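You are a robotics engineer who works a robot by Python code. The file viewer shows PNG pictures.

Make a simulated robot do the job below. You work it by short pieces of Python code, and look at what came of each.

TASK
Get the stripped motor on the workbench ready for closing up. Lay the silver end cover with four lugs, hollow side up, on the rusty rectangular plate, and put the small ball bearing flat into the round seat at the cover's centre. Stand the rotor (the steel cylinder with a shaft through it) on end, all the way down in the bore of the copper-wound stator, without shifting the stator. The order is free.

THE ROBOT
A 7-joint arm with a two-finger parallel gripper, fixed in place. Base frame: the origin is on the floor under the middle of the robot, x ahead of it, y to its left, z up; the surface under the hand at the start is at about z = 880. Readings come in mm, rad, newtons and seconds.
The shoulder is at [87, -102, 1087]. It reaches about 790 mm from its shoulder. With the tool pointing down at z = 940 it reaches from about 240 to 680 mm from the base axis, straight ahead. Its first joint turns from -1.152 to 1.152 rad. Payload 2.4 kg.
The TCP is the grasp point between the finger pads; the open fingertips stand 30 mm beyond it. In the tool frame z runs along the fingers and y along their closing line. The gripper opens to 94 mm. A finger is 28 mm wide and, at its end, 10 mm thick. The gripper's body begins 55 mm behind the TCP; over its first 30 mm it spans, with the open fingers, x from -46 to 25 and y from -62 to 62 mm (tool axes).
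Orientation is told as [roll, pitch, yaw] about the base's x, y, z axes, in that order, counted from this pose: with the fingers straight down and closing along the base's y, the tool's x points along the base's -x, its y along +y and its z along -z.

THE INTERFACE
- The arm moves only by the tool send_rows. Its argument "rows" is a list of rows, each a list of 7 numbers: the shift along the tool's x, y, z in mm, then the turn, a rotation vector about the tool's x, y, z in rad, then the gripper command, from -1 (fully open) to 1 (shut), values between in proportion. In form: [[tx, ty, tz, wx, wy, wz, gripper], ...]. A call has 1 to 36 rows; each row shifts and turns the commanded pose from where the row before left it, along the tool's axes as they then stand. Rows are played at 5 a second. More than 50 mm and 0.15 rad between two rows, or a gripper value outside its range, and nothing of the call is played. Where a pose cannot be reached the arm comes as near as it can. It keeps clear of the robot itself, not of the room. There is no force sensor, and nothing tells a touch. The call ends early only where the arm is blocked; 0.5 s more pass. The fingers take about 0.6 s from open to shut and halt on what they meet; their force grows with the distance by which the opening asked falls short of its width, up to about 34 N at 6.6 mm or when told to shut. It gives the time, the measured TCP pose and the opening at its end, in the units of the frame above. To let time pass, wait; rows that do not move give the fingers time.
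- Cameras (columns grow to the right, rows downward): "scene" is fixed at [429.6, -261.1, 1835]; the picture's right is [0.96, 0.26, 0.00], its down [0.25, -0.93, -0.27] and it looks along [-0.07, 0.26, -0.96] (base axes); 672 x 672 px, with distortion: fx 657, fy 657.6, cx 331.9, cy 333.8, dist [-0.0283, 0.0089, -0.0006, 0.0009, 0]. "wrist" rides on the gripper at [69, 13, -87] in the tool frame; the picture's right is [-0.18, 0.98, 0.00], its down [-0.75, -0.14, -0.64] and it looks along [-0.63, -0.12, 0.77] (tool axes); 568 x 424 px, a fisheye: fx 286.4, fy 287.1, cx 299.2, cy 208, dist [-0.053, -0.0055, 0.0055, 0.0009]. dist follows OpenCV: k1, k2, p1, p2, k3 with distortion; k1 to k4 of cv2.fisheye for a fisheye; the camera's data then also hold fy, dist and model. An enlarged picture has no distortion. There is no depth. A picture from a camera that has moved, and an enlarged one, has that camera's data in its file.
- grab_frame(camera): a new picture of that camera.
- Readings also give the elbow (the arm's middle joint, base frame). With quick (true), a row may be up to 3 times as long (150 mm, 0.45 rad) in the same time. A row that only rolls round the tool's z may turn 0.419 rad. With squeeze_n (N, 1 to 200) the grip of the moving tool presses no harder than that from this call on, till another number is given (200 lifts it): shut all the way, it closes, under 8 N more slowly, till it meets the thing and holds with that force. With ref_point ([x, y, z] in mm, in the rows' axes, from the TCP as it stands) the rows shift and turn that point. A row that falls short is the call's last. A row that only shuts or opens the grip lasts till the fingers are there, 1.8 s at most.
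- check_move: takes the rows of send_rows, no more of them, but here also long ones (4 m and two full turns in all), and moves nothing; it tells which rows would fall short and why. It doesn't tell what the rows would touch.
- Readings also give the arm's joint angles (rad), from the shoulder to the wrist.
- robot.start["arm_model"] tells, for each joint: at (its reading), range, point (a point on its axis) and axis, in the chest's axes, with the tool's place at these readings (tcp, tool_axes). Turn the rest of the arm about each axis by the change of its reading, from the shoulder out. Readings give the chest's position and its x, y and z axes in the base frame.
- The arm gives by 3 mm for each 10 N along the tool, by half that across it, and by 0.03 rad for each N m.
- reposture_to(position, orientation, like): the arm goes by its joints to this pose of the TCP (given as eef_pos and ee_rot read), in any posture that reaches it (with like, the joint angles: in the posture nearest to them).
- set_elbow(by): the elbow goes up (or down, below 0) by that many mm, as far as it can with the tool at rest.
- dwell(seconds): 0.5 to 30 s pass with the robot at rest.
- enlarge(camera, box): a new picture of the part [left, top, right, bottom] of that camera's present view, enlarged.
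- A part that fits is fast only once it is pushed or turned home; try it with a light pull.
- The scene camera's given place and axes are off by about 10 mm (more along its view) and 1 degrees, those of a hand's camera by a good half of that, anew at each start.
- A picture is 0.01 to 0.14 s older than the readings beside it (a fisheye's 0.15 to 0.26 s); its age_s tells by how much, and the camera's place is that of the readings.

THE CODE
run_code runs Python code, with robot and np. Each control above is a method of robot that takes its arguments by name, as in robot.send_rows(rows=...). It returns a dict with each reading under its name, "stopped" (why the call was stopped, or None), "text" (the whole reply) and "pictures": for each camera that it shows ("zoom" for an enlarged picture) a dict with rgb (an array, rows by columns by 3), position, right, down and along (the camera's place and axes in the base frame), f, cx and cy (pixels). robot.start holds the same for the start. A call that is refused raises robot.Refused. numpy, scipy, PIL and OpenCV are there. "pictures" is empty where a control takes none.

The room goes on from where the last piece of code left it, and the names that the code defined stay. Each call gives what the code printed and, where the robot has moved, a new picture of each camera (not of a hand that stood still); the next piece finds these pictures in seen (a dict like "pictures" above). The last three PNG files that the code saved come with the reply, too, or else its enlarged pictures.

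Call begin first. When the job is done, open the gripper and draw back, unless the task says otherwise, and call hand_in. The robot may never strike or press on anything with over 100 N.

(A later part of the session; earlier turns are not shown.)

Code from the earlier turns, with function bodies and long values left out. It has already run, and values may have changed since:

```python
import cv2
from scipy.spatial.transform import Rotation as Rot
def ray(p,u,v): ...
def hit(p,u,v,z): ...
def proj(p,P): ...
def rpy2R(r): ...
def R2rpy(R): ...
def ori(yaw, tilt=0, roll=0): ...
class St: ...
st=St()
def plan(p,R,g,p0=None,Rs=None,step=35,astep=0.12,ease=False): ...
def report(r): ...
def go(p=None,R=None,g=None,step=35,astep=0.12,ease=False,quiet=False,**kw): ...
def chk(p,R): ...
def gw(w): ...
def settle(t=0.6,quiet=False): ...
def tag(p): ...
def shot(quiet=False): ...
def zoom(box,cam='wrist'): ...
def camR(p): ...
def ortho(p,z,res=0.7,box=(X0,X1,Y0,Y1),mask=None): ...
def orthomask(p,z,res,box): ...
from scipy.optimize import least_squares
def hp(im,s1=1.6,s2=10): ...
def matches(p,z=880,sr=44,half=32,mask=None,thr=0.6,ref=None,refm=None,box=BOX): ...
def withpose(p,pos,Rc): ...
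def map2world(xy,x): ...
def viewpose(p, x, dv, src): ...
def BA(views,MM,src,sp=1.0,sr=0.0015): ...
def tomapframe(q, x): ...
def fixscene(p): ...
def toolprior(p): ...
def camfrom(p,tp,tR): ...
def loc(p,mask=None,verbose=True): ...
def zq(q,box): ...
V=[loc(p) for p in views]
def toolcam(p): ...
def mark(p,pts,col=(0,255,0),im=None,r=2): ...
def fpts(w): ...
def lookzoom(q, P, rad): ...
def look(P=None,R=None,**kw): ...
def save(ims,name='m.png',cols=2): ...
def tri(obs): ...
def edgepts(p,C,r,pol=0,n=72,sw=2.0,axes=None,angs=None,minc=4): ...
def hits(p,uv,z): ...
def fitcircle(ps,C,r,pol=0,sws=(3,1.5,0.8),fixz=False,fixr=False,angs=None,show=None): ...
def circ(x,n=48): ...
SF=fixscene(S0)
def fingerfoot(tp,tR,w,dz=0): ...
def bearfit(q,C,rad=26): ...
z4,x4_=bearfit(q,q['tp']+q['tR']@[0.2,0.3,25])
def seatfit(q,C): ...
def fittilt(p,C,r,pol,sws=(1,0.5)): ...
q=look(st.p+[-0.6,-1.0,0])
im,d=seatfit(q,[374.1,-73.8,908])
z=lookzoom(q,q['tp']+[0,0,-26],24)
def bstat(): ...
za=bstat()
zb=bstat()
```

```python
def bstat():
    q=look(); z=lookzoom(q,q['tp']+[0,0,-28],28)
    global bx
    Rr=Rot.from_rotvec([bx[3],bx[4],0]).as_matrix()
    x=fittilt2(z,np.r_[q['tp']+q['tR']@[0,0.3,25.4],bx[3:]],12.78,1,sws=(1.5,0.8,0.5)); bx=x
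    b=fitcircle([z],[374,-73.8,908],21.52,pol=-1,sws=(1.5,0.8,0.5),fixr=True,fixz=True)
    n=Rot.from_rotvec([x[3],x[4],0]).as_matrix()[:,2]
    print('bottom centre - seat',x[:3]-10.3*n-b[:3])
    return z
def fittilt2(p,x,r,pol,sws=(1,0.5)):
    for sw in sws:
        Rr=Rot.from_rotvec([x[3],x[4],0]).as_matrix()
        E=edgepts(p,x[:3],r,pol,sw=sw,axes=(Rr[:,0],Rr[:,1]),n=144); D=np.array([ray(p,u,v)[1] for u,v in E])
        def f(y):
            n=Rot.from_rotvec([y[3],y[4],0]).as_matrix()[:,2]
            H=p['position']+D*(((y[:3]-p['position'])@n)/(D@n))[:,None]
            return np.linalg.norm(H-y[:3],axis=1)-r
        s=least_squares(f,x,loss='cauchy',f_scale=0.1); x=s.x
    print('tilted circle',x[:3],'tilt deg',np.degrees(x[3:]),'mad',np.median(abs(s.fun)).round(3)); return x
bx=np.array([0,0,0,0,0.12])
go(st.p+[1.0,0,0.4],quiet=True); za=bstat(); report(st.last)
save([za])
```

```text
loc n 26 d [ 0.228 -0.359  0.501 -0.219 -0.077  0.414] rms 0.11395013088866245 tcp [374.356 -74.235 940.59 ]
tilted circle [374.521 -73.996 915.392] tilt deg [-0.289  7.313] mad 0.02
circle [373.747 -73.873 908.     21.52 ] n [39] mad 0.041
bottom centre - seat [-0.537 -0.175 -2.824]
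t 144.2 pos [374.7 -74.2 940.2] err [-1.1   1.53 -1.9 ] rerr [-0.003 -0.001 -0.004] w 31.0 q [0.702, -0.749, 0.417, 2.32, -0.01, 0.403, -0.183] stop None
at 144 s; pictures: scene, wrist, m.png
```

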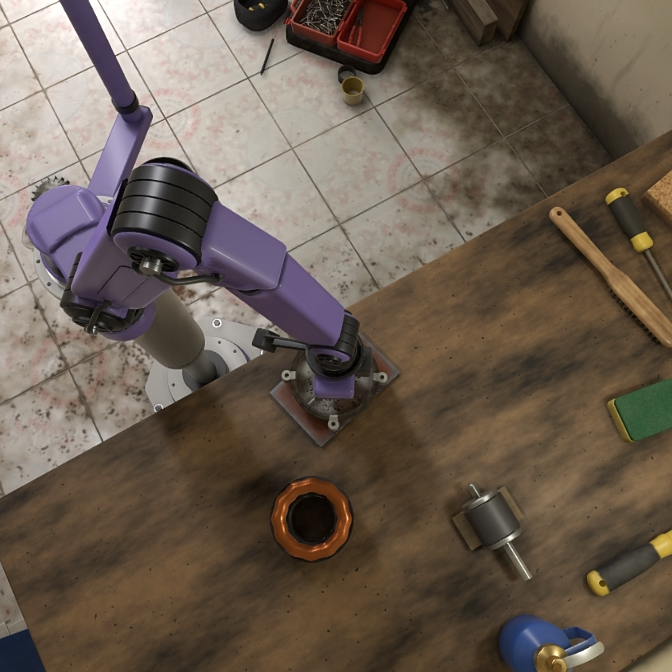

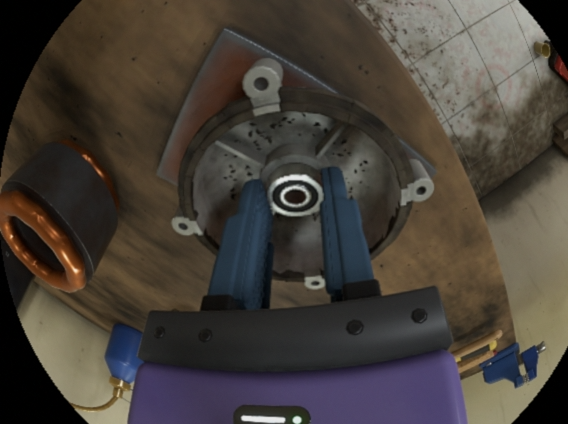

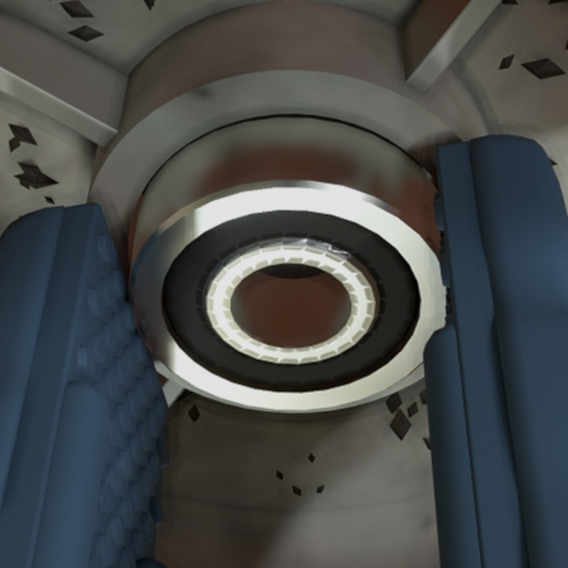

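```python
go(st.p+[0.6,0,0.0],quiet=True); za=bstat(); report(st.last)
save([za])
```

```text
loc n 31 d [-0.536  0.403 -0.23   0.426  0.126  0.298] rms 0.11696592983345219 tcp [375.397 -74.769 940.363]
tilted circle [375.532 -74.527 915.199] tilt deg [-0.305  7.37 ] mad 0.021
circle [373.844 -74.114 908.     21.52 ] n [40] mad 0.029
bottom centre - seat [ 0.366 -0.468 -3.016]
t 145.4 pos [375.4 -75.8 940. ] err [-1.   -0.07 -2.1 ] rerr [-0.003 -0.001 -0.005] w 31.0 q [0.703, -0.747, 0.421, 2.314, -0.009, 0.407, -0.188] stop None
at 145 s; pictures: scene, wrist, m.png
```

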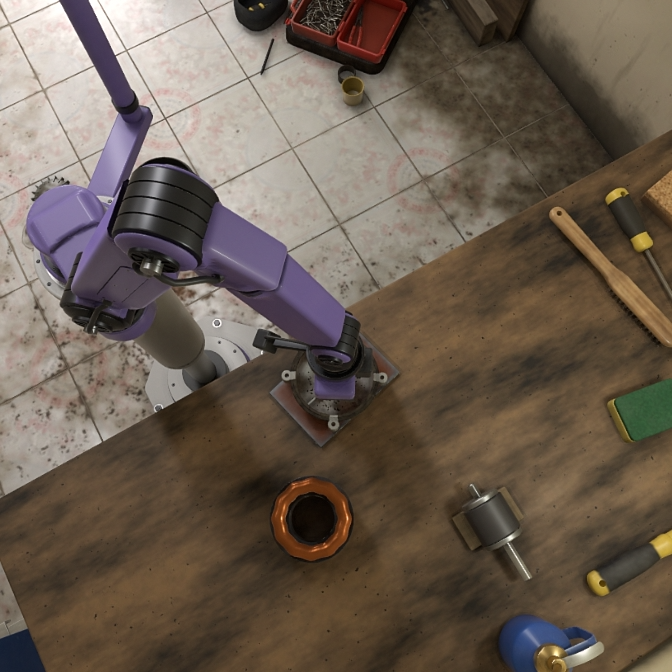

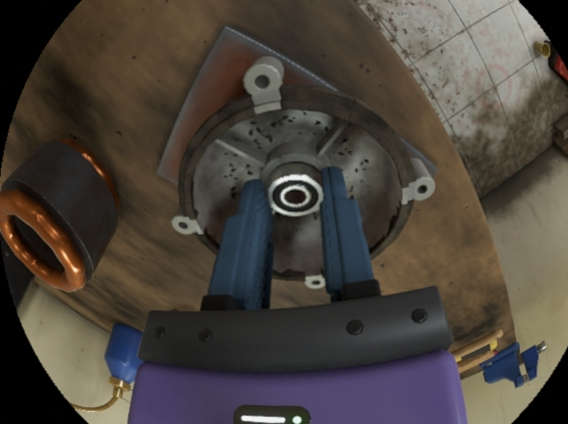

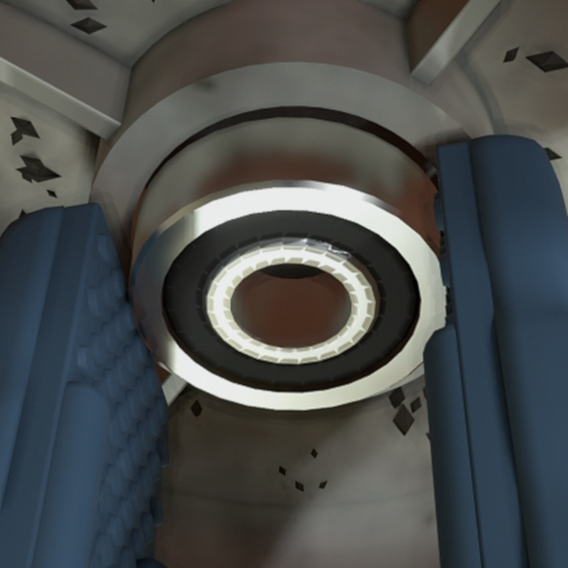

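```python
go(st.p+[0,0.2,-1.7],quiet=True); za=bstat(); report(st.last)
save([za])
```

```text
loc n 31 d [ 0.185 -0.202 -0.206  0.245  0.247  0.006] rms 0.14223262317047902 tcp [375.196 -74.073 938.253]
tilted circle [375.353 -73.834 913.085] tilt deg [-0.269  7.326] mad 0.02
circle [373.934 -74.213 908.     21.52 ] n [41] mad 0.037
bottom centre - seat [ 0.106  0.331 -5.131]
t 146.7 pos [375.2 -74.4 937.8] err [-1.2   1.13 -2.6 ] rerr [-0.003 -0.001 -0.005] w 31.0 q [0.7, -0.747, 0.428, 2.318, -0.01, 0.396, -0.183] stop None
at 147 s; pictures: scene, wrist, m.png
```

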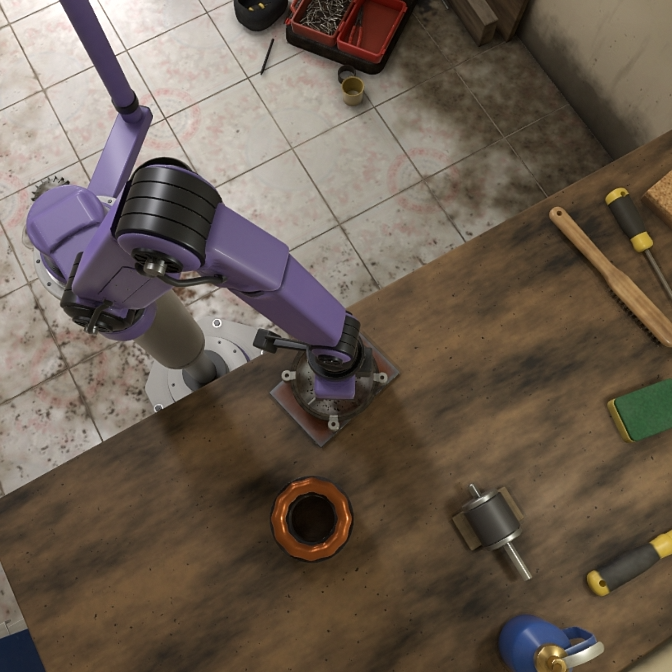

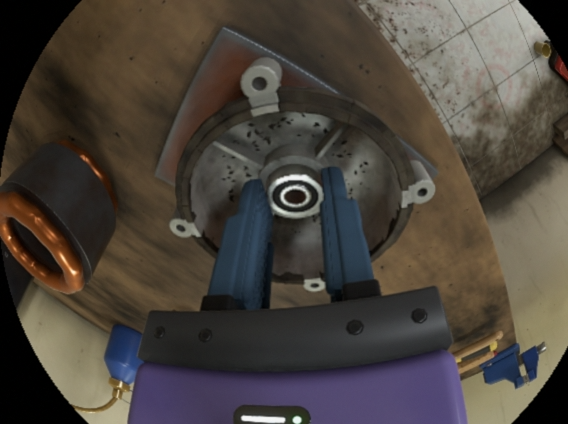

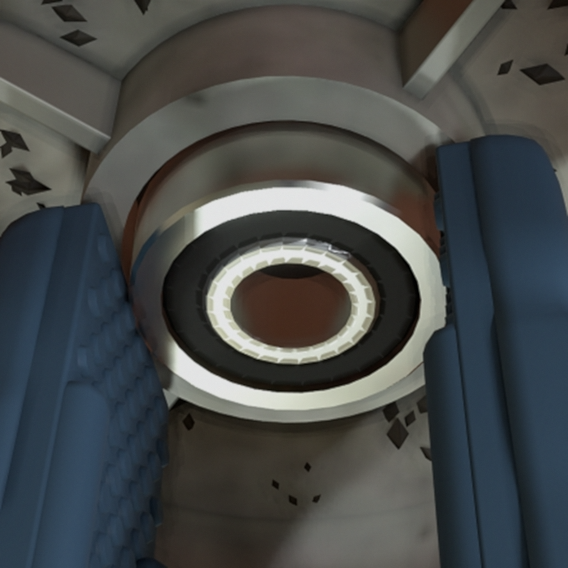

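```python
go(g=gw(38)); settle(0.8,True)
go(st.p+[0,0,20],step=6,quiet=True)
q=look([400,-68,990],step=15,g=gw(60)); z=lookzoom(q,[374,-74,906],30)
b=fitcircle([z],[374,-74,908],21.52,pol=-1,sws=(1.5,0.8,0.5),fixr=True)
a=fitcircle([z],[374,-74,908],16.74,pol=1,sws=(0.8,0.5),fixr=True)
x=fittilt2(z,np.r_[374,-74,904.3,0,0],12.78,1,sws=(1.5,0.8,0.5))
save([z])
```

```text
t 147.9 pos [375.2 -74.4 937.7] err [-1.2   1.13 -2.7 ] rerr [-0.003 -0.001 -0.005] w 42.4 q [0.7, -0.747, 0.428, 2.318, -0.01, 0.396, -0.183] stop None
loc n 94 d [-0.61   0.044 -0.043 -0.001  0.221 -0.244] rms 0.11944803214227931 tcp [399.434 -65.756 988.21 ]
circle [374.422 -74.015 907.554  21.52 ] n [71] mad 0.016
circle [374.247 -74.003 908.013  16.74 ] n [72] mad 0.014
tilted circle [375.074 -73.941 902.908] tilt deg [-0.062 -0.236] mad 0.018
at 152 s; pictures: scene, wrist, m.png
```

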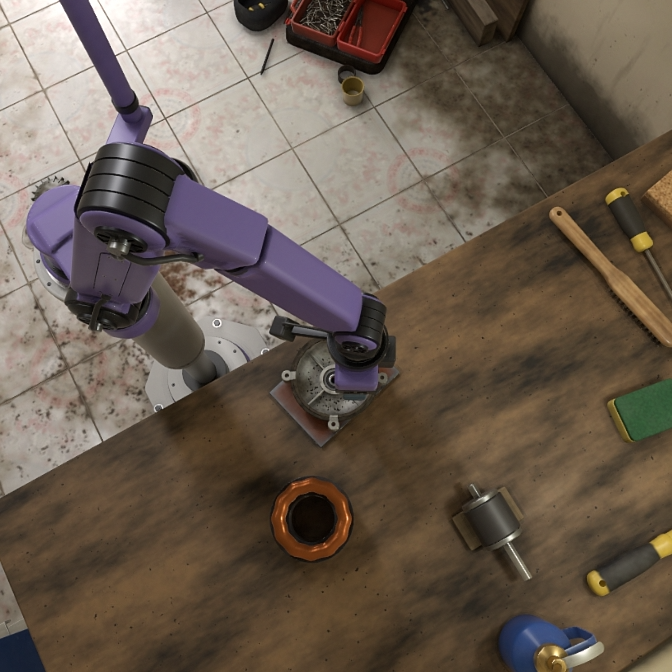

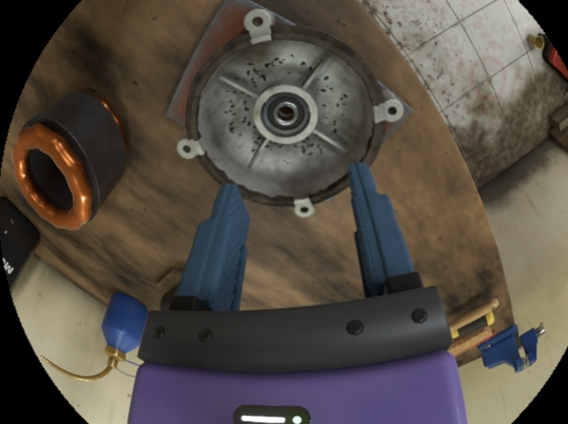

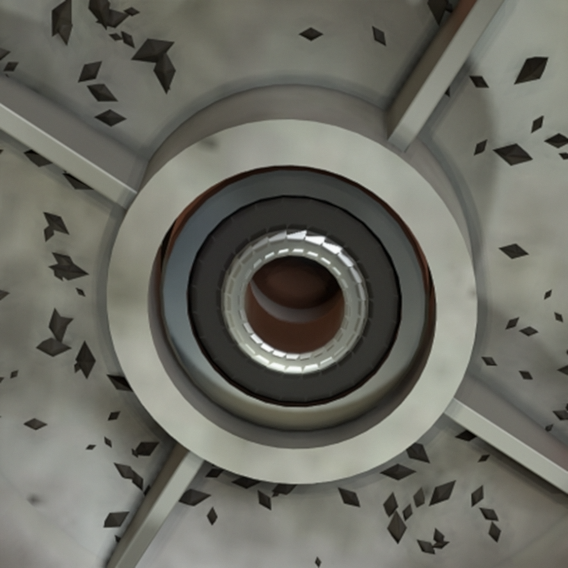

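```python
go([420,-90,1060],ease=True,quiet=True,g=-1)
SV=[]
for P,R in [([440,-265,1060],ori(0,-10)),([400,-250,1050],ori(-70,0)),([420,-130,1020],ori(-100,25))]:
    t=chk(P,R); print(t)
    if 'every' not in t: continue
    q=look(P,R); SV.append(lookzoom(q,[396,-270,935],85))
ss=fixscene(zoom([255,460,375,580],'scene'))
save(SV+[ss])
```

```text
every row is in reach
loc n 278 d [ 0.598 -0.263  0.123  0.482 -0.714 -0.343] rms 0.11979966823012343 tcp [ 440.182 -263.856 1058.247]
every row is in reach
loc n 159 d [ 0.241  0.086  0.085 -0.542  0.125 -1.026] rms 0.12028978899135342 tcp [ 399.747 -249.144 1048.246]
every row is in reach
loc n 152 d [-0.157 -0.331 -0.373 -0.712  0.363 -0.342] rms 0.11085814348495589 tcp [ 419.35  -128.891 1018.793]
at 163 s; pictures: scene, wrist, m.png
```

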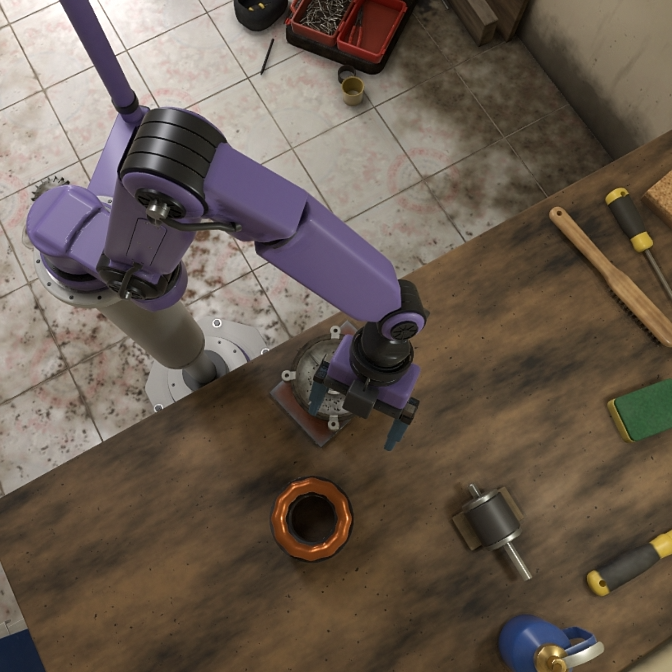

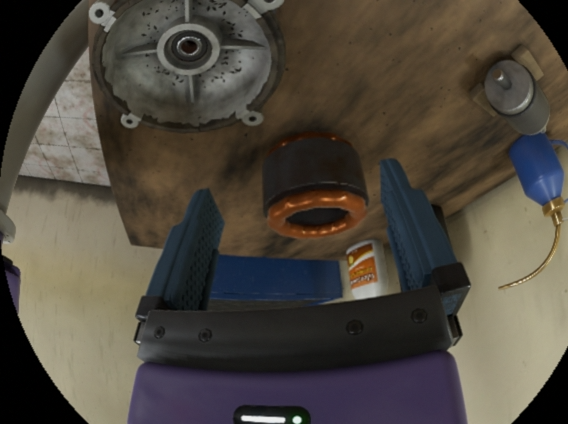

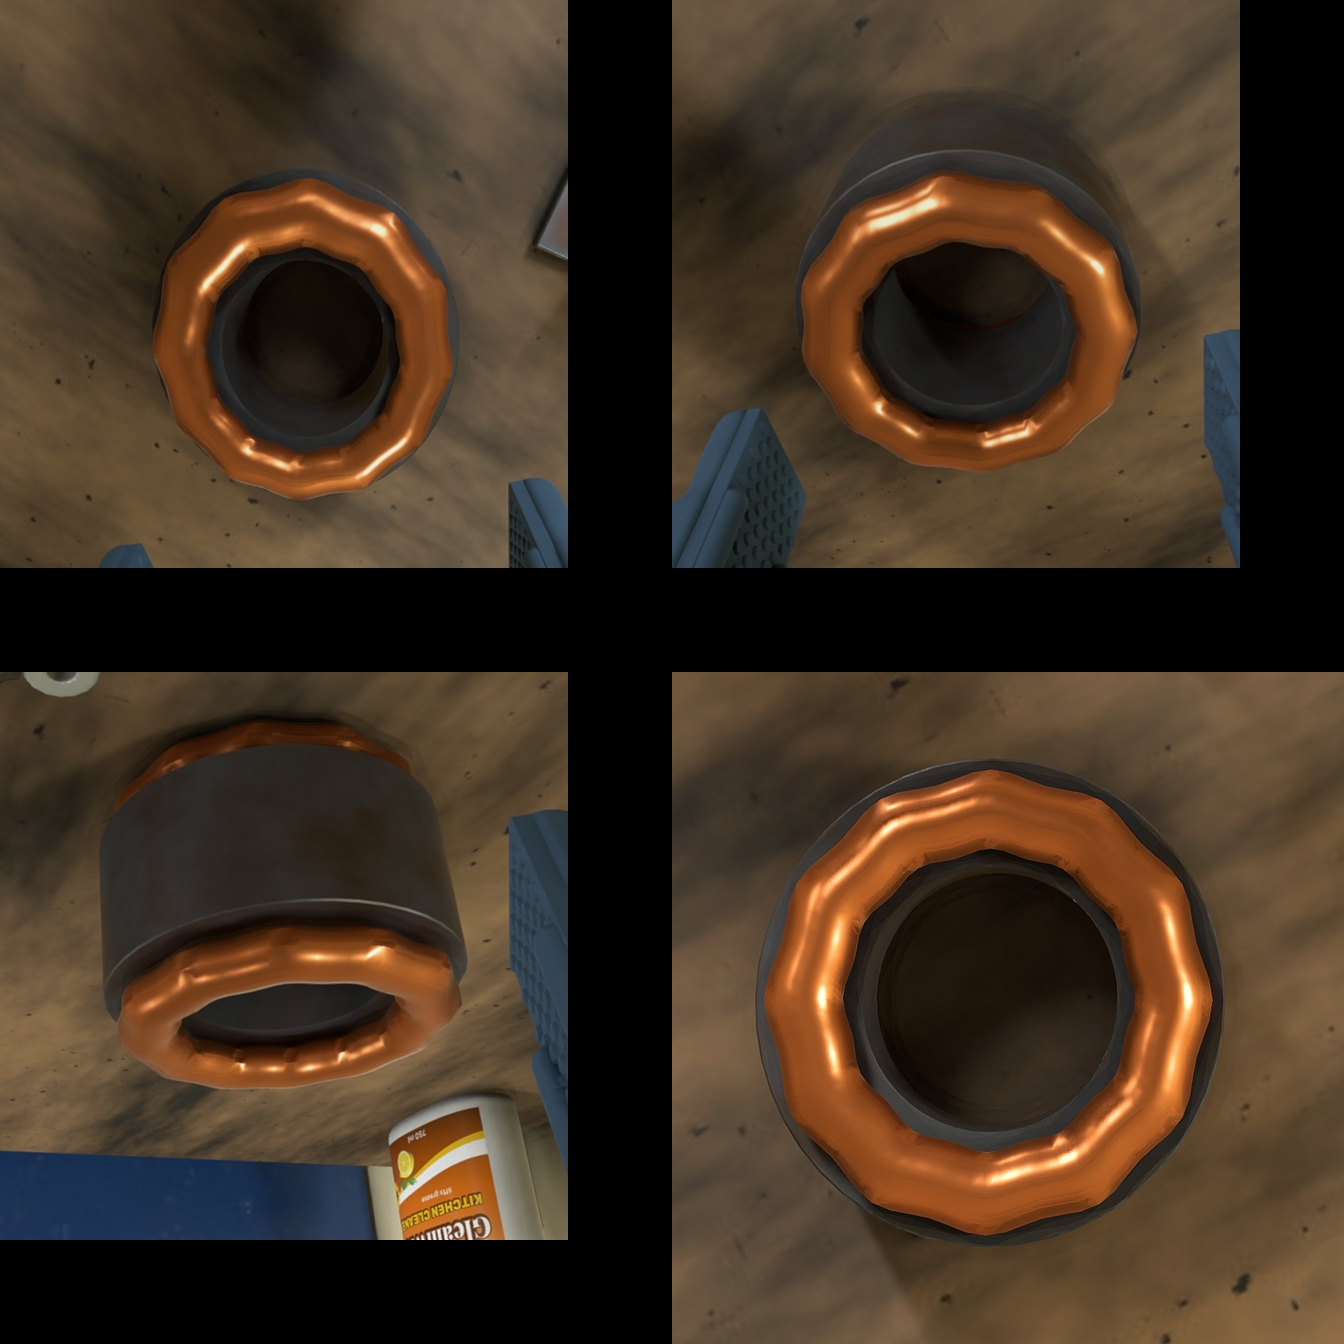

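```python
def fitpts(obs,x0):
    def f(y):
        o=[]
        for p,uv in obs:
            H=hits(p,uv,y[2]); o.append(np.hypot(H[:,0]-y[0],H[:,1]-y[1])-y[3])
        return np.concatenate(o)
    s=least_squares(f,x0); print(s.x,np.abs(s.fun).max()); return s.x
core=fitpts([(SV[1],[(950-672,150),(1060-672,179),(862-672,185),(1120-672,245),(812-672,245)]),
  (SV[2],[(340,900-672),(200,921-672),(440,918-672),(130,960-672)]),
  (ss,[(990-672,759-672),(756-672,1000-672),(1223-672,1000-672),(990-672,1246-672)])],[396,-270,950,54])
core=fitcircle([SV[0],SV[1],ss],core[:3],core[3],pol=1,sws=(1.0,0.6))
def bright(p,g=2.5): 
    q=dict(p); q['rgb']=np.clip(p['rgb'].astype(float)*g,0,255).astype(np.uint8); return q
save([mark(bright(p),np.vstack([circ(core),circ([*core[:3],30]),circ([*core[:2],895,core[3]])]),r=1) for p in SV+[ss]])
```

```text
[ 397.054 -269.151  946.289   54.431] 1.4675512405660314
circle [ 396.09  -268.885  947.201   54.529] n [0, 7, 42] mad 0.068
at 163 s; pictures: m.png
```

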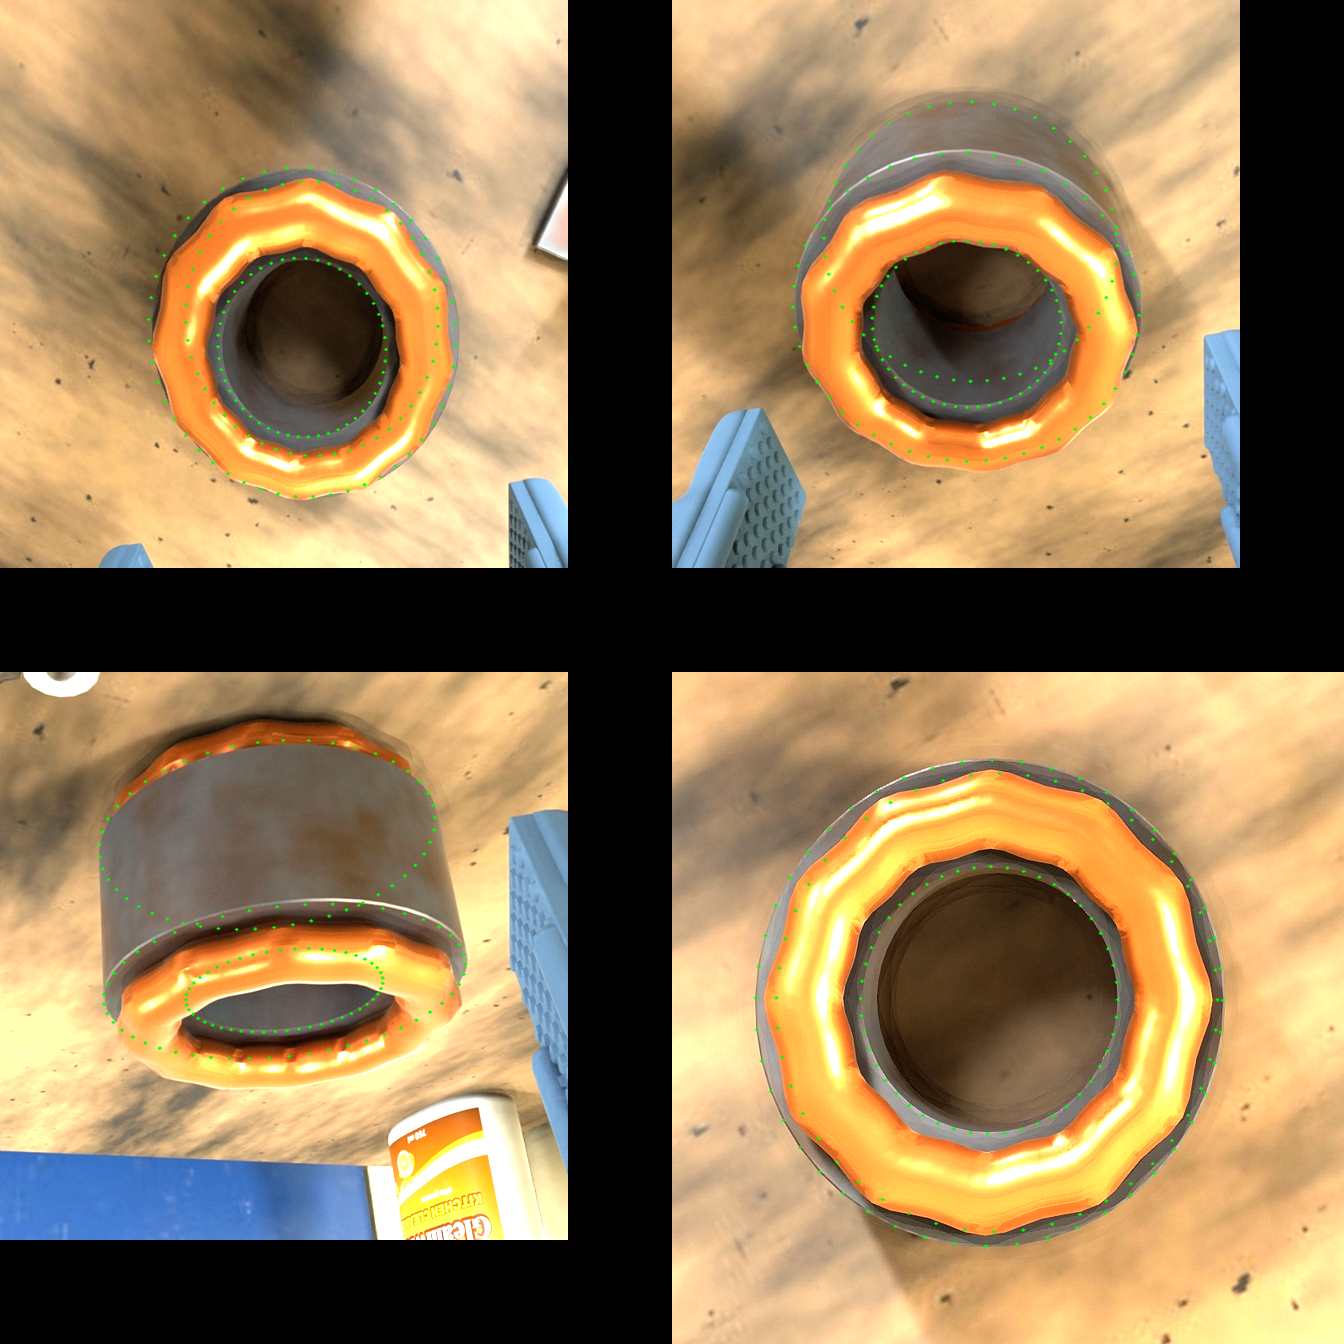

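```python
RV=[]
go([480,-130,1050],ori(-70,10),ease=True,quiet=True)
for P,R in [([560,-140,1000],ori(-45,20)),([610,-190,1010],ori(-45,0)),([590,-240,1010],ori(45,0))]:
    t=chk(P,R); print(t)
    if 'every' not in t: continue
    q=look(P,R); RV.append(lookzoom(q,[638,-212,908],85))
go([480,-130,1050],ori(0,0),ease=True,quiet=True); settle(0.6,True)
rs_=fixscene(zoom([435,470,560,595],'scene'))
save(RV+[rs_])
```

```text
every row is in reach
loc n 191 d [ 0.146  0.213 -0.328  0.987 -0.312 -0.122] rms 0.11542730983394109 tcp [ 559.214 -139.357  998.991]
every row is in reach
loc n 181 d [ 0.011 -0.264 -0.024 -0.174  0.224 -0.735] rms 0.1031508396125102 tcp [ 609.518 -189.293 1009.125]
every row is in reach
loc n 288 d [-0.666 -0.623 -0.271  0.789 -0.678 -0.014] rms 0.13491806561624764 tcp [ 589.584 -239.209 1008.508]
at 178 s; pictures: scene, wrist, m.png
```

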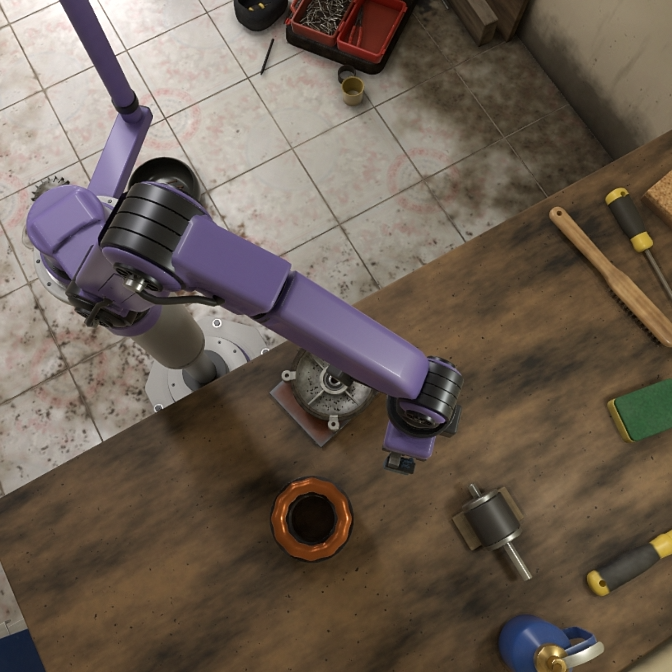

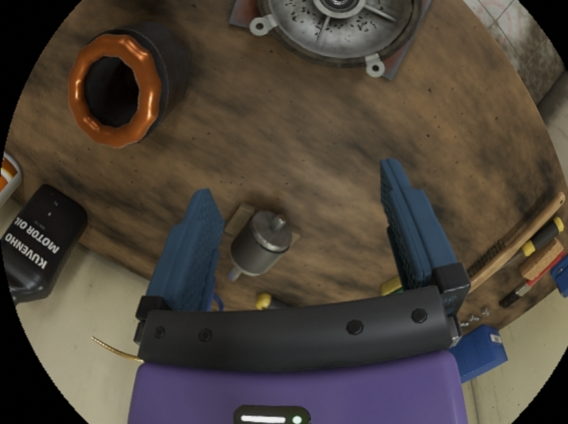

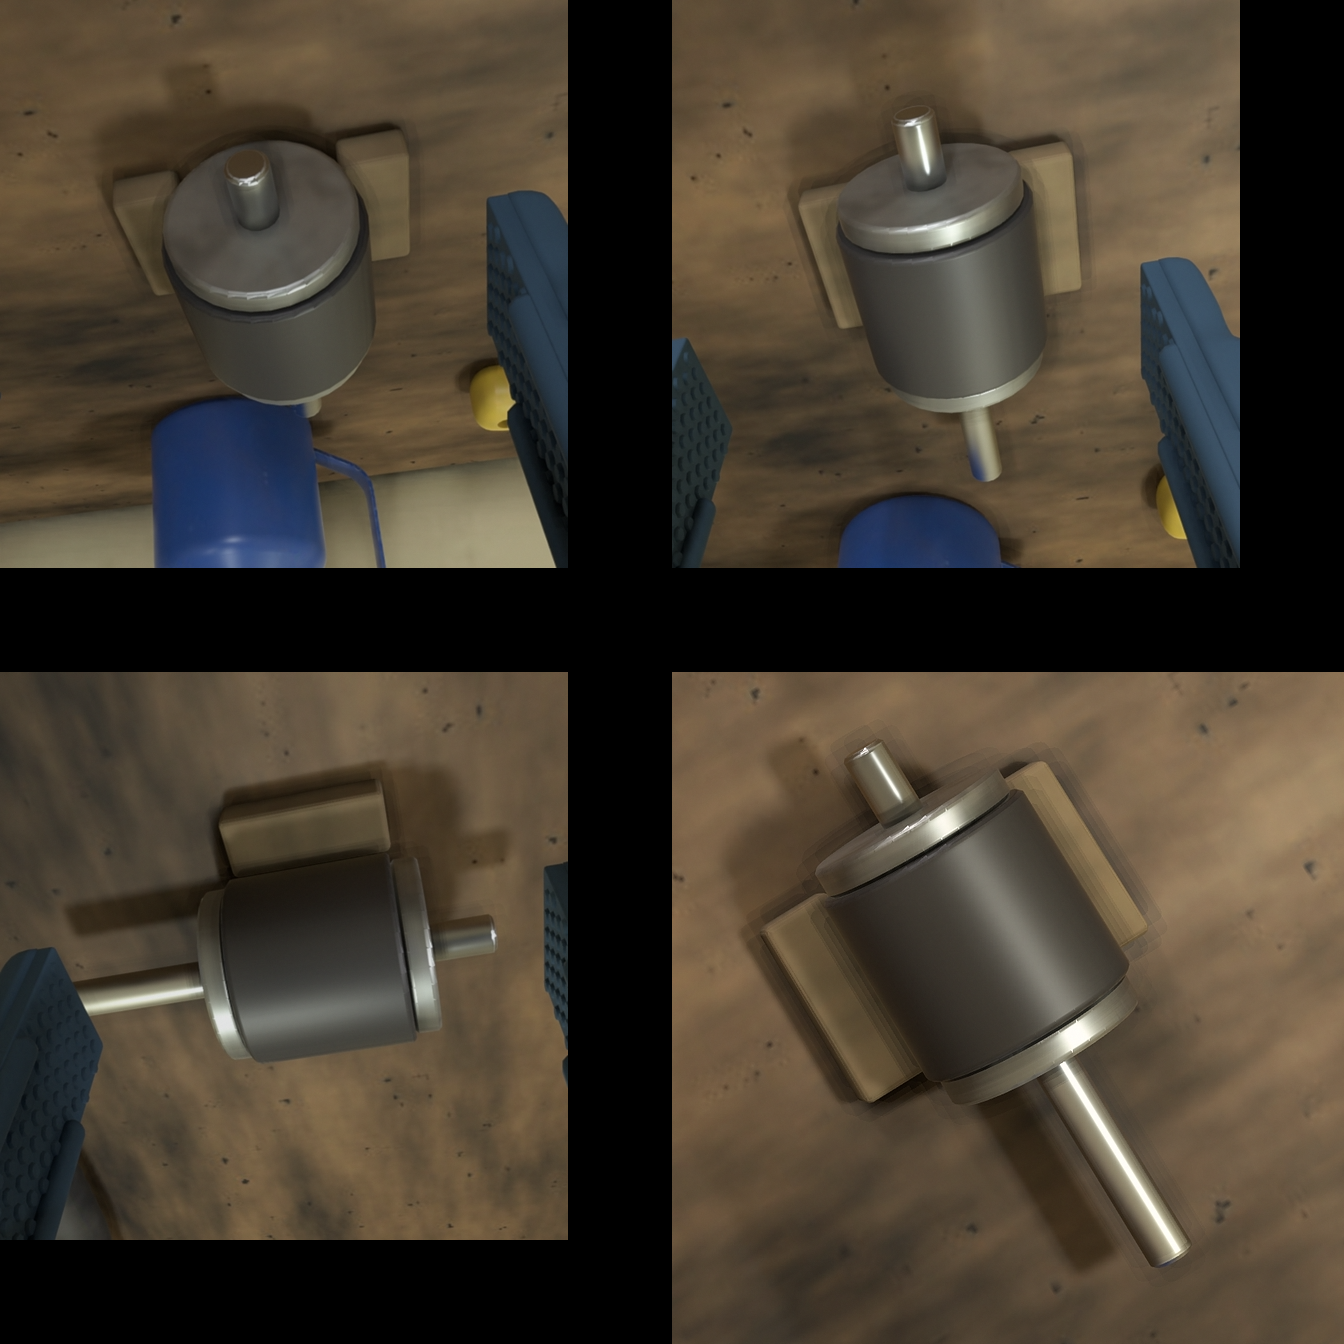

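```python
A_,e=tri([(RV[0],246,164),(RV[1],913-672,116),(RV[2],492,934-672),(rs_,864-672,752-672)]); print('short tip',A_,e)
B_=hit(rs_,1170-672,1254-672,A_[2]); print('long tip',B_,np.linalg.norm(B_-A_),(B_-A_)/np.linalg.norm(B_-A_))
def sil(p,O,a,s0,s1,r,side,n=12):
    out=[];nn=[]
    c=p['position']-O; c=c-a*(c@a); D=np.linalg.norm(c); u=c/D; w=np.cross(a,u)*side
    ca=r/D; nv=ca*u+np.sqrt(1-ca*ca)*w
    return np.array([O+a*s+r*nv for s in np.linspace(s0,s1,n)]),nv
def edge1(p,g,P,nv,sw,minc=5):
    ss=np.linspace(-sw,sw,41); uv=proj(p,P+ss[:,None]*nv).astype(np.float32)
    if uv.min()<2 or uv[:,0].max()>g.shape[1]-3 or uv[:,1].max()>g.shape[0]-3: return None
    I=cv2.remap(g,uv[None,:,0],uv[None,:,1],cv2.INTER_LINEAR)[0]
    sc=np.linalg.norm(I[4:]-I[:-4],axis=1); k=sc.argmax()
    if sc[k]<minc*min(1,sw) or k in(0,len(sc)-1): return None
    dk=0.5*(sc[k-1]-sc[k+1])/(sc[k-1]-2*sc[k]+sc[k+1]-1e-9)
    return uv[k+2]+dk*(uv[k+3]-uv[k+1])/2
def feat(p):
    g=cv2.GaussianBlur(p['rgb'].astype(np.float32),(0,0),0.8); return g
def perp(a):
    e1=np.cross(a,[0,0,1.]) if abs(a[2])<0.9 else np.cross(a,[1.,0,0]); e1/=np.linalg.norm(e1); return e1,np.cross(a,e1)
def ring(O,a,s,r,n=40):
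    e1,e2=perp(a); return np.array([O+a*s+r*(np.cos(t)*e1+np.sin(t)*e2) for t in np.linspace(0,2*np.pi,n,endpoint=False)])
def linedist(p,uv,O,a):
    o=[]
    for u,v in uv:
        c,d=ray(p,u,v); n=np.cross(d,a); o.append(abs((c-O)@n)/np.linalg.norm(n))
    return np.array(o)
a_=(B_-A_)/np.linalg.norm(B_-A_)
# silhouette points by hand
obs_core=[(RV[1],[(838-672,240),(876-672,380),(1033-672,205),(1046-672,335)]),(RV[2],[(262,1062-672),(414,1040-672),(232,880-672),(388,852-672)]),(rs_,[(826-672,897-672),(928-672,1078-672),(1020-672,793-672),(1127-672,972-672)]),(RV[0],[(165,265),(372,250)])]
obs_sh=[(RV[1],[(893-672,125),(935-672,118),(970-672,470),(1001-672,466)]),(RV[2],[(80,982-672),(95,1016-672),(200,963-672),(200,1000-672),(490,915-672),(494,953-672)]),(rs_,[(1190-672,1243-672),(1151-672,1264-672),(1039-672,1075-672),(1077-672,1054-672),(846-672,762-672),(884-672,742-672)])]
def f(y):
    O=y[:3]; a=np.array([np.cos(y[3]),np.sin(y[3]),0])
    return np.concatenate([linedist(p,uv,O,a)-y[4] for p,uv in obs_core]+[linedist(p,uv,O,a)-y[5] for p,uv in obs_sh]+[[(O-A_)@a]])
s=least_squares(f,np.r_[A_,np.arctan2(a_[1],a_[0]),28,6]); print(s.x,np.degrees(s.x[3]),s.fun.round(1))
O_=s.x[:3]; a_=np.array([np.cos(s.x[3]),np.sin(s.x[3]),0])
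def along(p,u,v,r):
    c,d=ray(p,u,v); cc=c-O_; cp=cc-a_*(cc@a_); dp=d-a_*(d@a_)
    A=dp@dp;B=2*cp@dp;C=cp@cp-r*r; t=(-B-np.sqrt(max(0,B*B-4*A*C)))/(2*A); return ((c+t*d)-O_)@a_
rc=s.x[4]
print('face1',along(RV[2],433,950-672,rc-1.5),'core1',along(RV[2],406,955-672,rc),'core2',along(RV[2],224,975-672,rc),'face2',along(RV[2],201,980-672,rc-1.5),'tip',along(rs_,1173-672,1258-672,6))
print('scene',along(rs_,911-672,826-672,rc-1.5),along(rs_,926-672,851-672,rc),along(rs_,1042-672,1033-672,rc),along(rs_,1057-672,1060-672,rc-1.5))
print('chock',tri([(RV[1],1072-672,153),(RV[0],407,152),(rs_,1043-672,763-672)]),tri([(RV[1],800-672,205),(RV[0],115,198),(RV[2],381,795-672)]))
```

```text
short tip [ 593.875 -168.315  909.311] [0.42, 0.38, 0.69, 0.68]
long tip [ 692.414 -268.15   909.311] 140.27401892700283 [ 0.702 -0.712  0.   ]
[ 593.803 -168.387  909.921   -0.789   28.897    5.71 ] -45.20396062619813 [-0.2  1.3  0.4  0.1 -0.2 -0.3  0.3  0.6 -0.9  0.6 -0.9 -1.7 -0.4  1.1
 -0.2  0.3 -0.   0.7 -0.3  0.6 -0.4  0.6  0.   0.2 -0.5  0.  -0.6  0.1
  0.  -0.4 -0. ]
face1 18.686858273428715 core1 26.127637460492323 core2 77.00524801739402 face2 84.158696084929 tip 140.0621333929816
scene 19.813634559802427 26.574260555790534 76.66635640326024 83.95108471170472
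chock (array([ 643.907, -157.07 ,  890.147]), [0.5, 0.24, 0.72]) (array([ 582.635, -217.1  ,  890.184]), [1.1, 0.85, 0.49])
at 178 s; pictures: none, as the robot has not moved
```

```python
def fitrotor(ps,O,a,segs,sws=(2,1,0.6),fixr=None,verbose=True):
    # segs: list of (s0,s1,r); returns O,a,radii (O free only across the axis)
    rr=np.array([s[2] for s in segs],float); G=[feat(p) for p in ps]
    for sw in sws:
        e1,e2=perp(a); obs=[]
        for p,g in zip(ps,G):
            for k,(s0,s1,_) in enumerate(segs):
                for side in(-1,1):
                    P,nv=sil(p,O,a,s0,s1,rr[k],side,20)
                    for X in P:
                        uv=edge1(p,g,X,nv,sw)
                        if uv is not None: obs.append((*ray(p,*uv),k))
        Cs=np.array([o[0] for o in obs]);Ds=np.array([o[1] for o in obs]);Ks=np.array([o[2] for o in obs])
        def un(y):
            aa=a+y[2]*e1+y[3]*e2; return O+y[0]*e1+y[1]*e2,aa/np.linalg.norm(aa)
        def f(y):
            OO,aa=un(y); n=np.cross(Ds,aa); n/=np.linalg.norm(n,axis=1)[:,None]
            return np.r_[np.abs(((Cs-OO)*n).sum(1))-y[4:][Ks],(y[4:]-rr)*(30 if fixr else 0),y[:2]*0.01,y[2:4]*0.5]
        s=least_squares(f,np.r_[0,0,0,0,rr],loss='cauchy',f_scale=sw/6); O,a=un(s.x); rr=s.x[4:]
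    if verbose: print('rotor O',O,'a',a,'r',rr,'n',len(obs),'mad',np.median(abs(s.fun)).round(3))
    return O,a,rr
Or,ar,rr=fitrotor(RV+[rs_],O_,a_,[(29,75,28.9),(3,17,5.9),(90,137,5.9)])
def drawrotor(p,O,a,rc=28.6):
    return mark(p,np.vstack([ring(O,a,0,6,12),ring(O,a,20,27.3),ring(O,a,27,rc),ring(O,a,77,rc),ring(O,a,84,27.3),ring(O,a,140,6,12)]),r=1)
save([drawrotor(p,Or,ar,rr[0]) for p in RV+[rs_]])
go(g=1.0,squeeze_n=34); settle(0.8)
zc=zoom([230,150,370,300])
print('can top',tri([(V[3],0,0),(V[4],0,0)])[0]*0)
zs=fixscene(zoom([480,560,640,672],'scene'))
save([zc,zs],'n.png')
```

```text
rotor O [ 593.873 -168.317  909.426] a [ 0.702 -0.712 -0.004] r [29.224  6.04   5.233] n 317 mad 0.105
t 179.2 pos [ 479.8 -128.6 1049.8] err [-0.2  1.4 -0.2] rerr [-0.003  0.001  0.002] w 0.0 q [0.628, -0.496, 0.401, 1.773, -0.003, 0.967, -0.133] stop None
t 180.0 pos [ 479.8 -128.6 1049.8] err [-0.2  1.4 -0.2] rerr [-0.003  0.001  0.002] w 0.0 q [0.628, -0.496, 0.401, 1.773, -0.003, 0.967, -0.133] stop None
can top [ 0. -0.  0.]
at 180 s; pictures: scene, wrist, m.png, n.png
```

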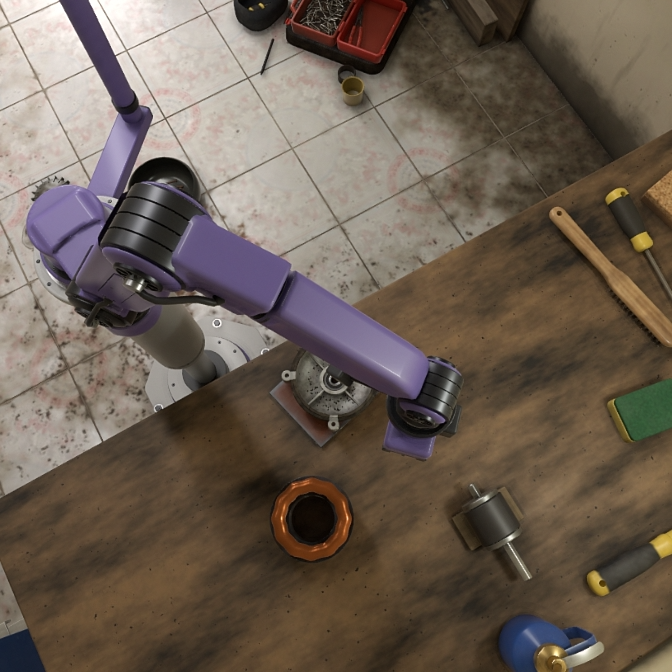

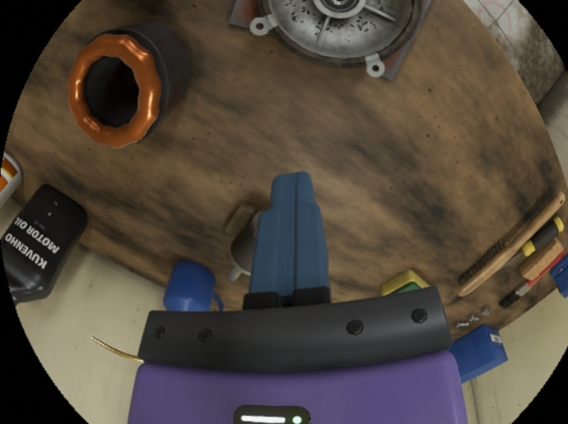

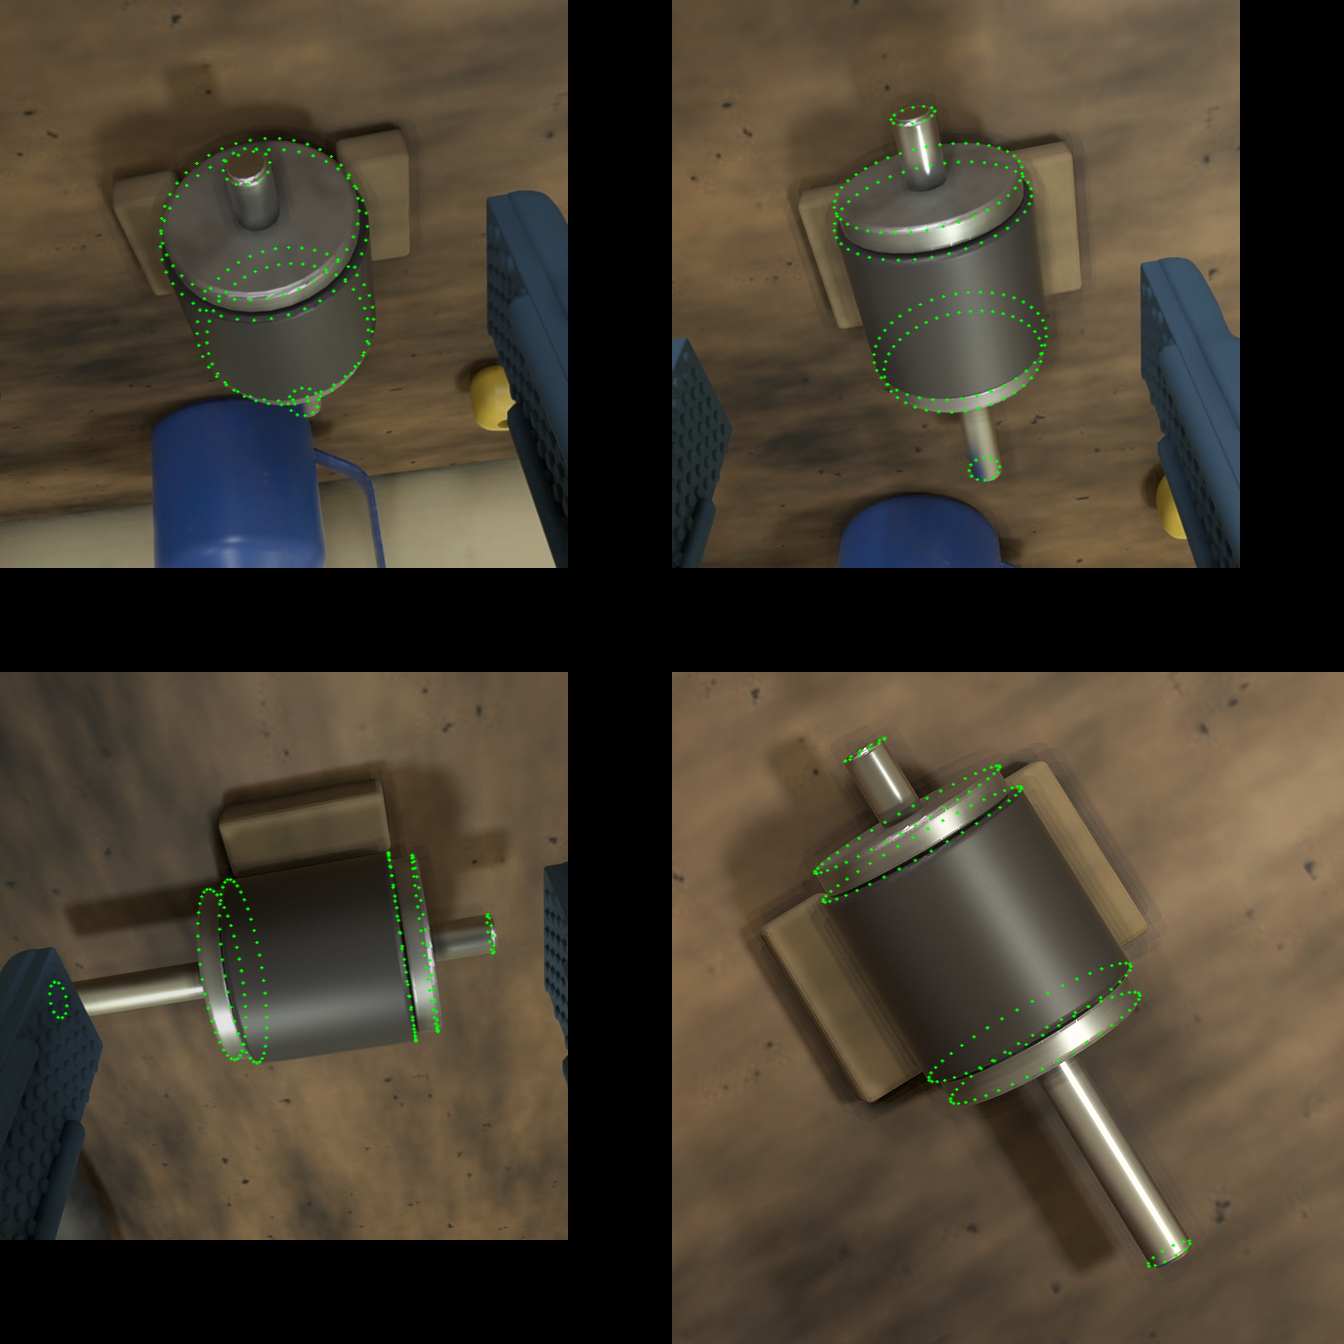

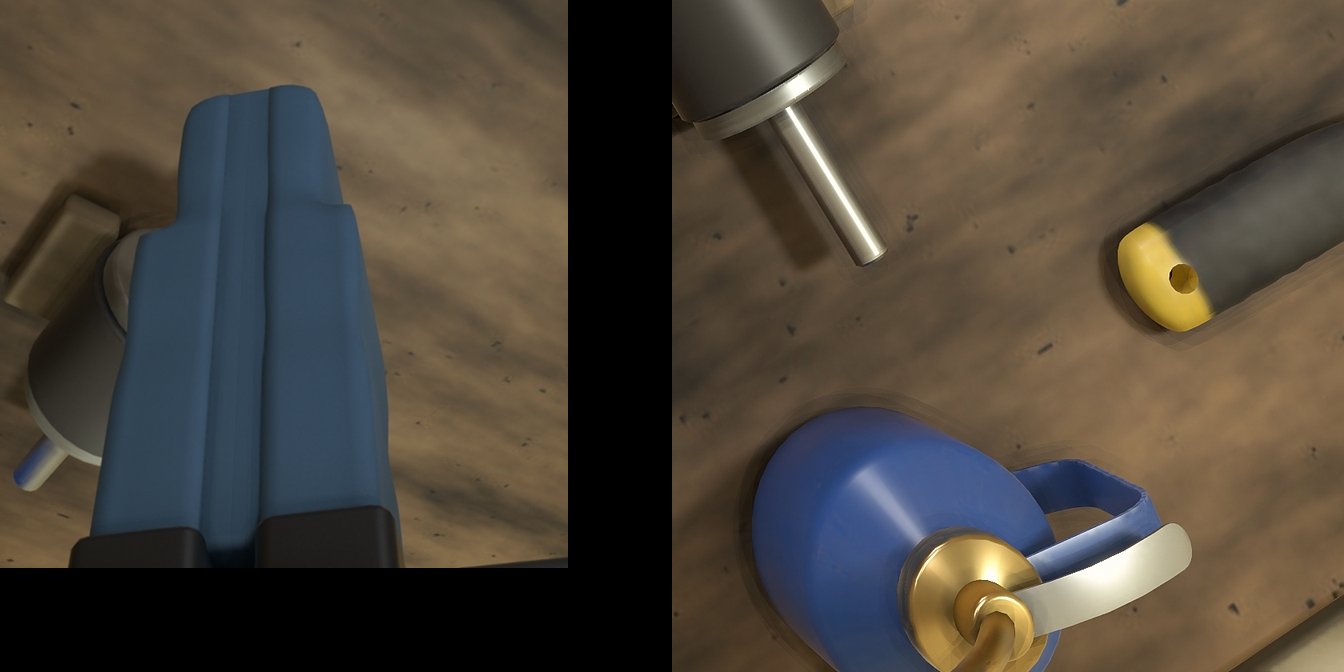

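```python
print('spout tip',tri([(V[4],475,338),(V[12],39,302),(V[11],113,237)]))
print('can neck',tri([(V[4],531,238),(V[12],112,260),(V[8],228,303)]))
print('can base',hit(SF,530,643,880))
print('oil cap',tri([(V[1],52,323),(V[8],43,331),(V[11],58,192)]))
print('spray head',tri([(V[0],50,325),(V[3],115,395)]))
CC=Or+ar*52; print('core centre',CC)
def chkseq(seq):
    rows=[];p0,R_=st.p,st.R
    for P,R in seq:
        rows+=plan(P,R,st.g,p0,R_,step=150,astep=0.6); p0,R_=np.array(P,float),R
    print(len(rows),robot.check_move(rows=rows)['text'])
Yw=np.degrees(np.arctan2(ar[1],ar[0])); print(Yw)
c=CC[:2]
chkseq([([*c,990],ori(Yw)),([*c,925],ori(Yw)),([*c,975],ori(Yw)),([560,-150,975],ori(Yw)),([560,-150,975],ori(Yw+90)),([560,-150,975],ori(Yw+180)),([*c,975],ori(Yw+180)),([*c,925],ori(Yw+180)),([*c,990],ori(Yw+180)),
   ([550,-125,980],ori(Yw+180,-50)),([582,-157,917],ori(Yw+180,-50)),([582,-157,1080],ori(Yw+180,40)),([396,-269,1100],ori(Yw+180,40)),([396,-269,1000],ori(Yw+180,40))])
```

```text
spout tip (array([ 619.569, -419.675, 1061.909]), [0.35, 0.56, 0.51])
can neck (array([ 715.794, -349.214,  986.697]), [0.97, 2.09, 1.94])
can base [ 719.261 -348.121  880.   ]
oil cap (array([ 524.862, -539.341, 1092.164]), [0.93, 1.73, 1.57])
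spray head (array([ 407.578, -637.303, 1126.564]), [5.46, 5.46])
core centre [ 630.384 -205.344  909.234]
-45.40240608980845
23 would fall short: row 20, 21 (row 20: joint 6 at its end (1 is at the shoulder); short by 22.0 mm and 0.227 rad; another posture of the arm reaches the last pose)
at 180 s; pictures: scene, wrist
```

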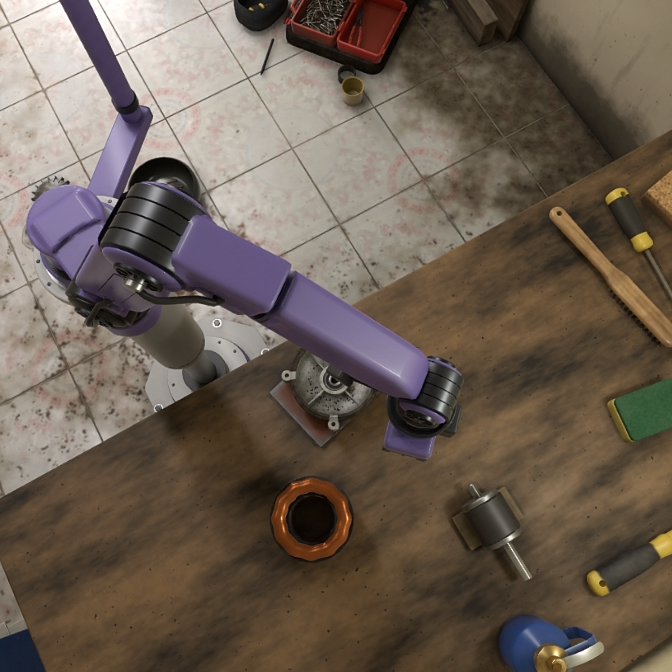

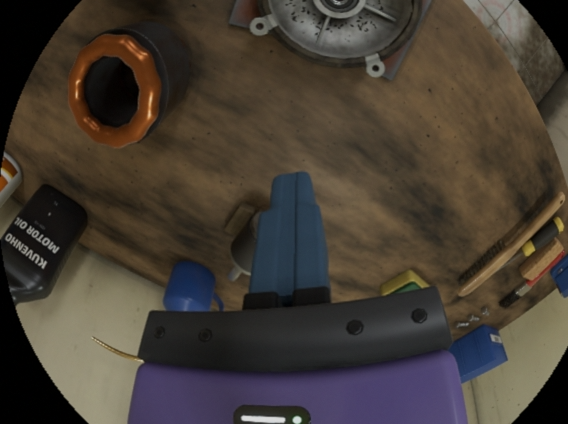

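```python
G=Or+ar*53
go([560,-150,1020],ori(Yw),g=gw(80),ease=True,quiet=True)
q=look([G[0],G[1],985],ori(Yw)); z=lookzoom(q,Or+ar*55,70)
O2,a2,_=fitrotor([z],Or,ar,[(29,75,29.15),(3,17,6.0)],fixr=True)
print('core vs tcp',q['tR'].T@(O2+a2*53-q['tp']))
save([drawrotor(z,Or,ar,29.15)])
```

```text
loc n 162 d [ 0.359 -0.443  0.097  0.092  0.188 -0.454] rms 0.09873366803391861 tcp [ 630.891 -204.244  983.535]
rotor O [ 593.766 -168.401  909.693] a [ 0.708 -0.706  0.012] r [29.15   5.998] n 60 mad 0.043
core vs tcp [-1.189 -0.949 73.188]
at 185 s; pictures: scene, wrist, m.png
```

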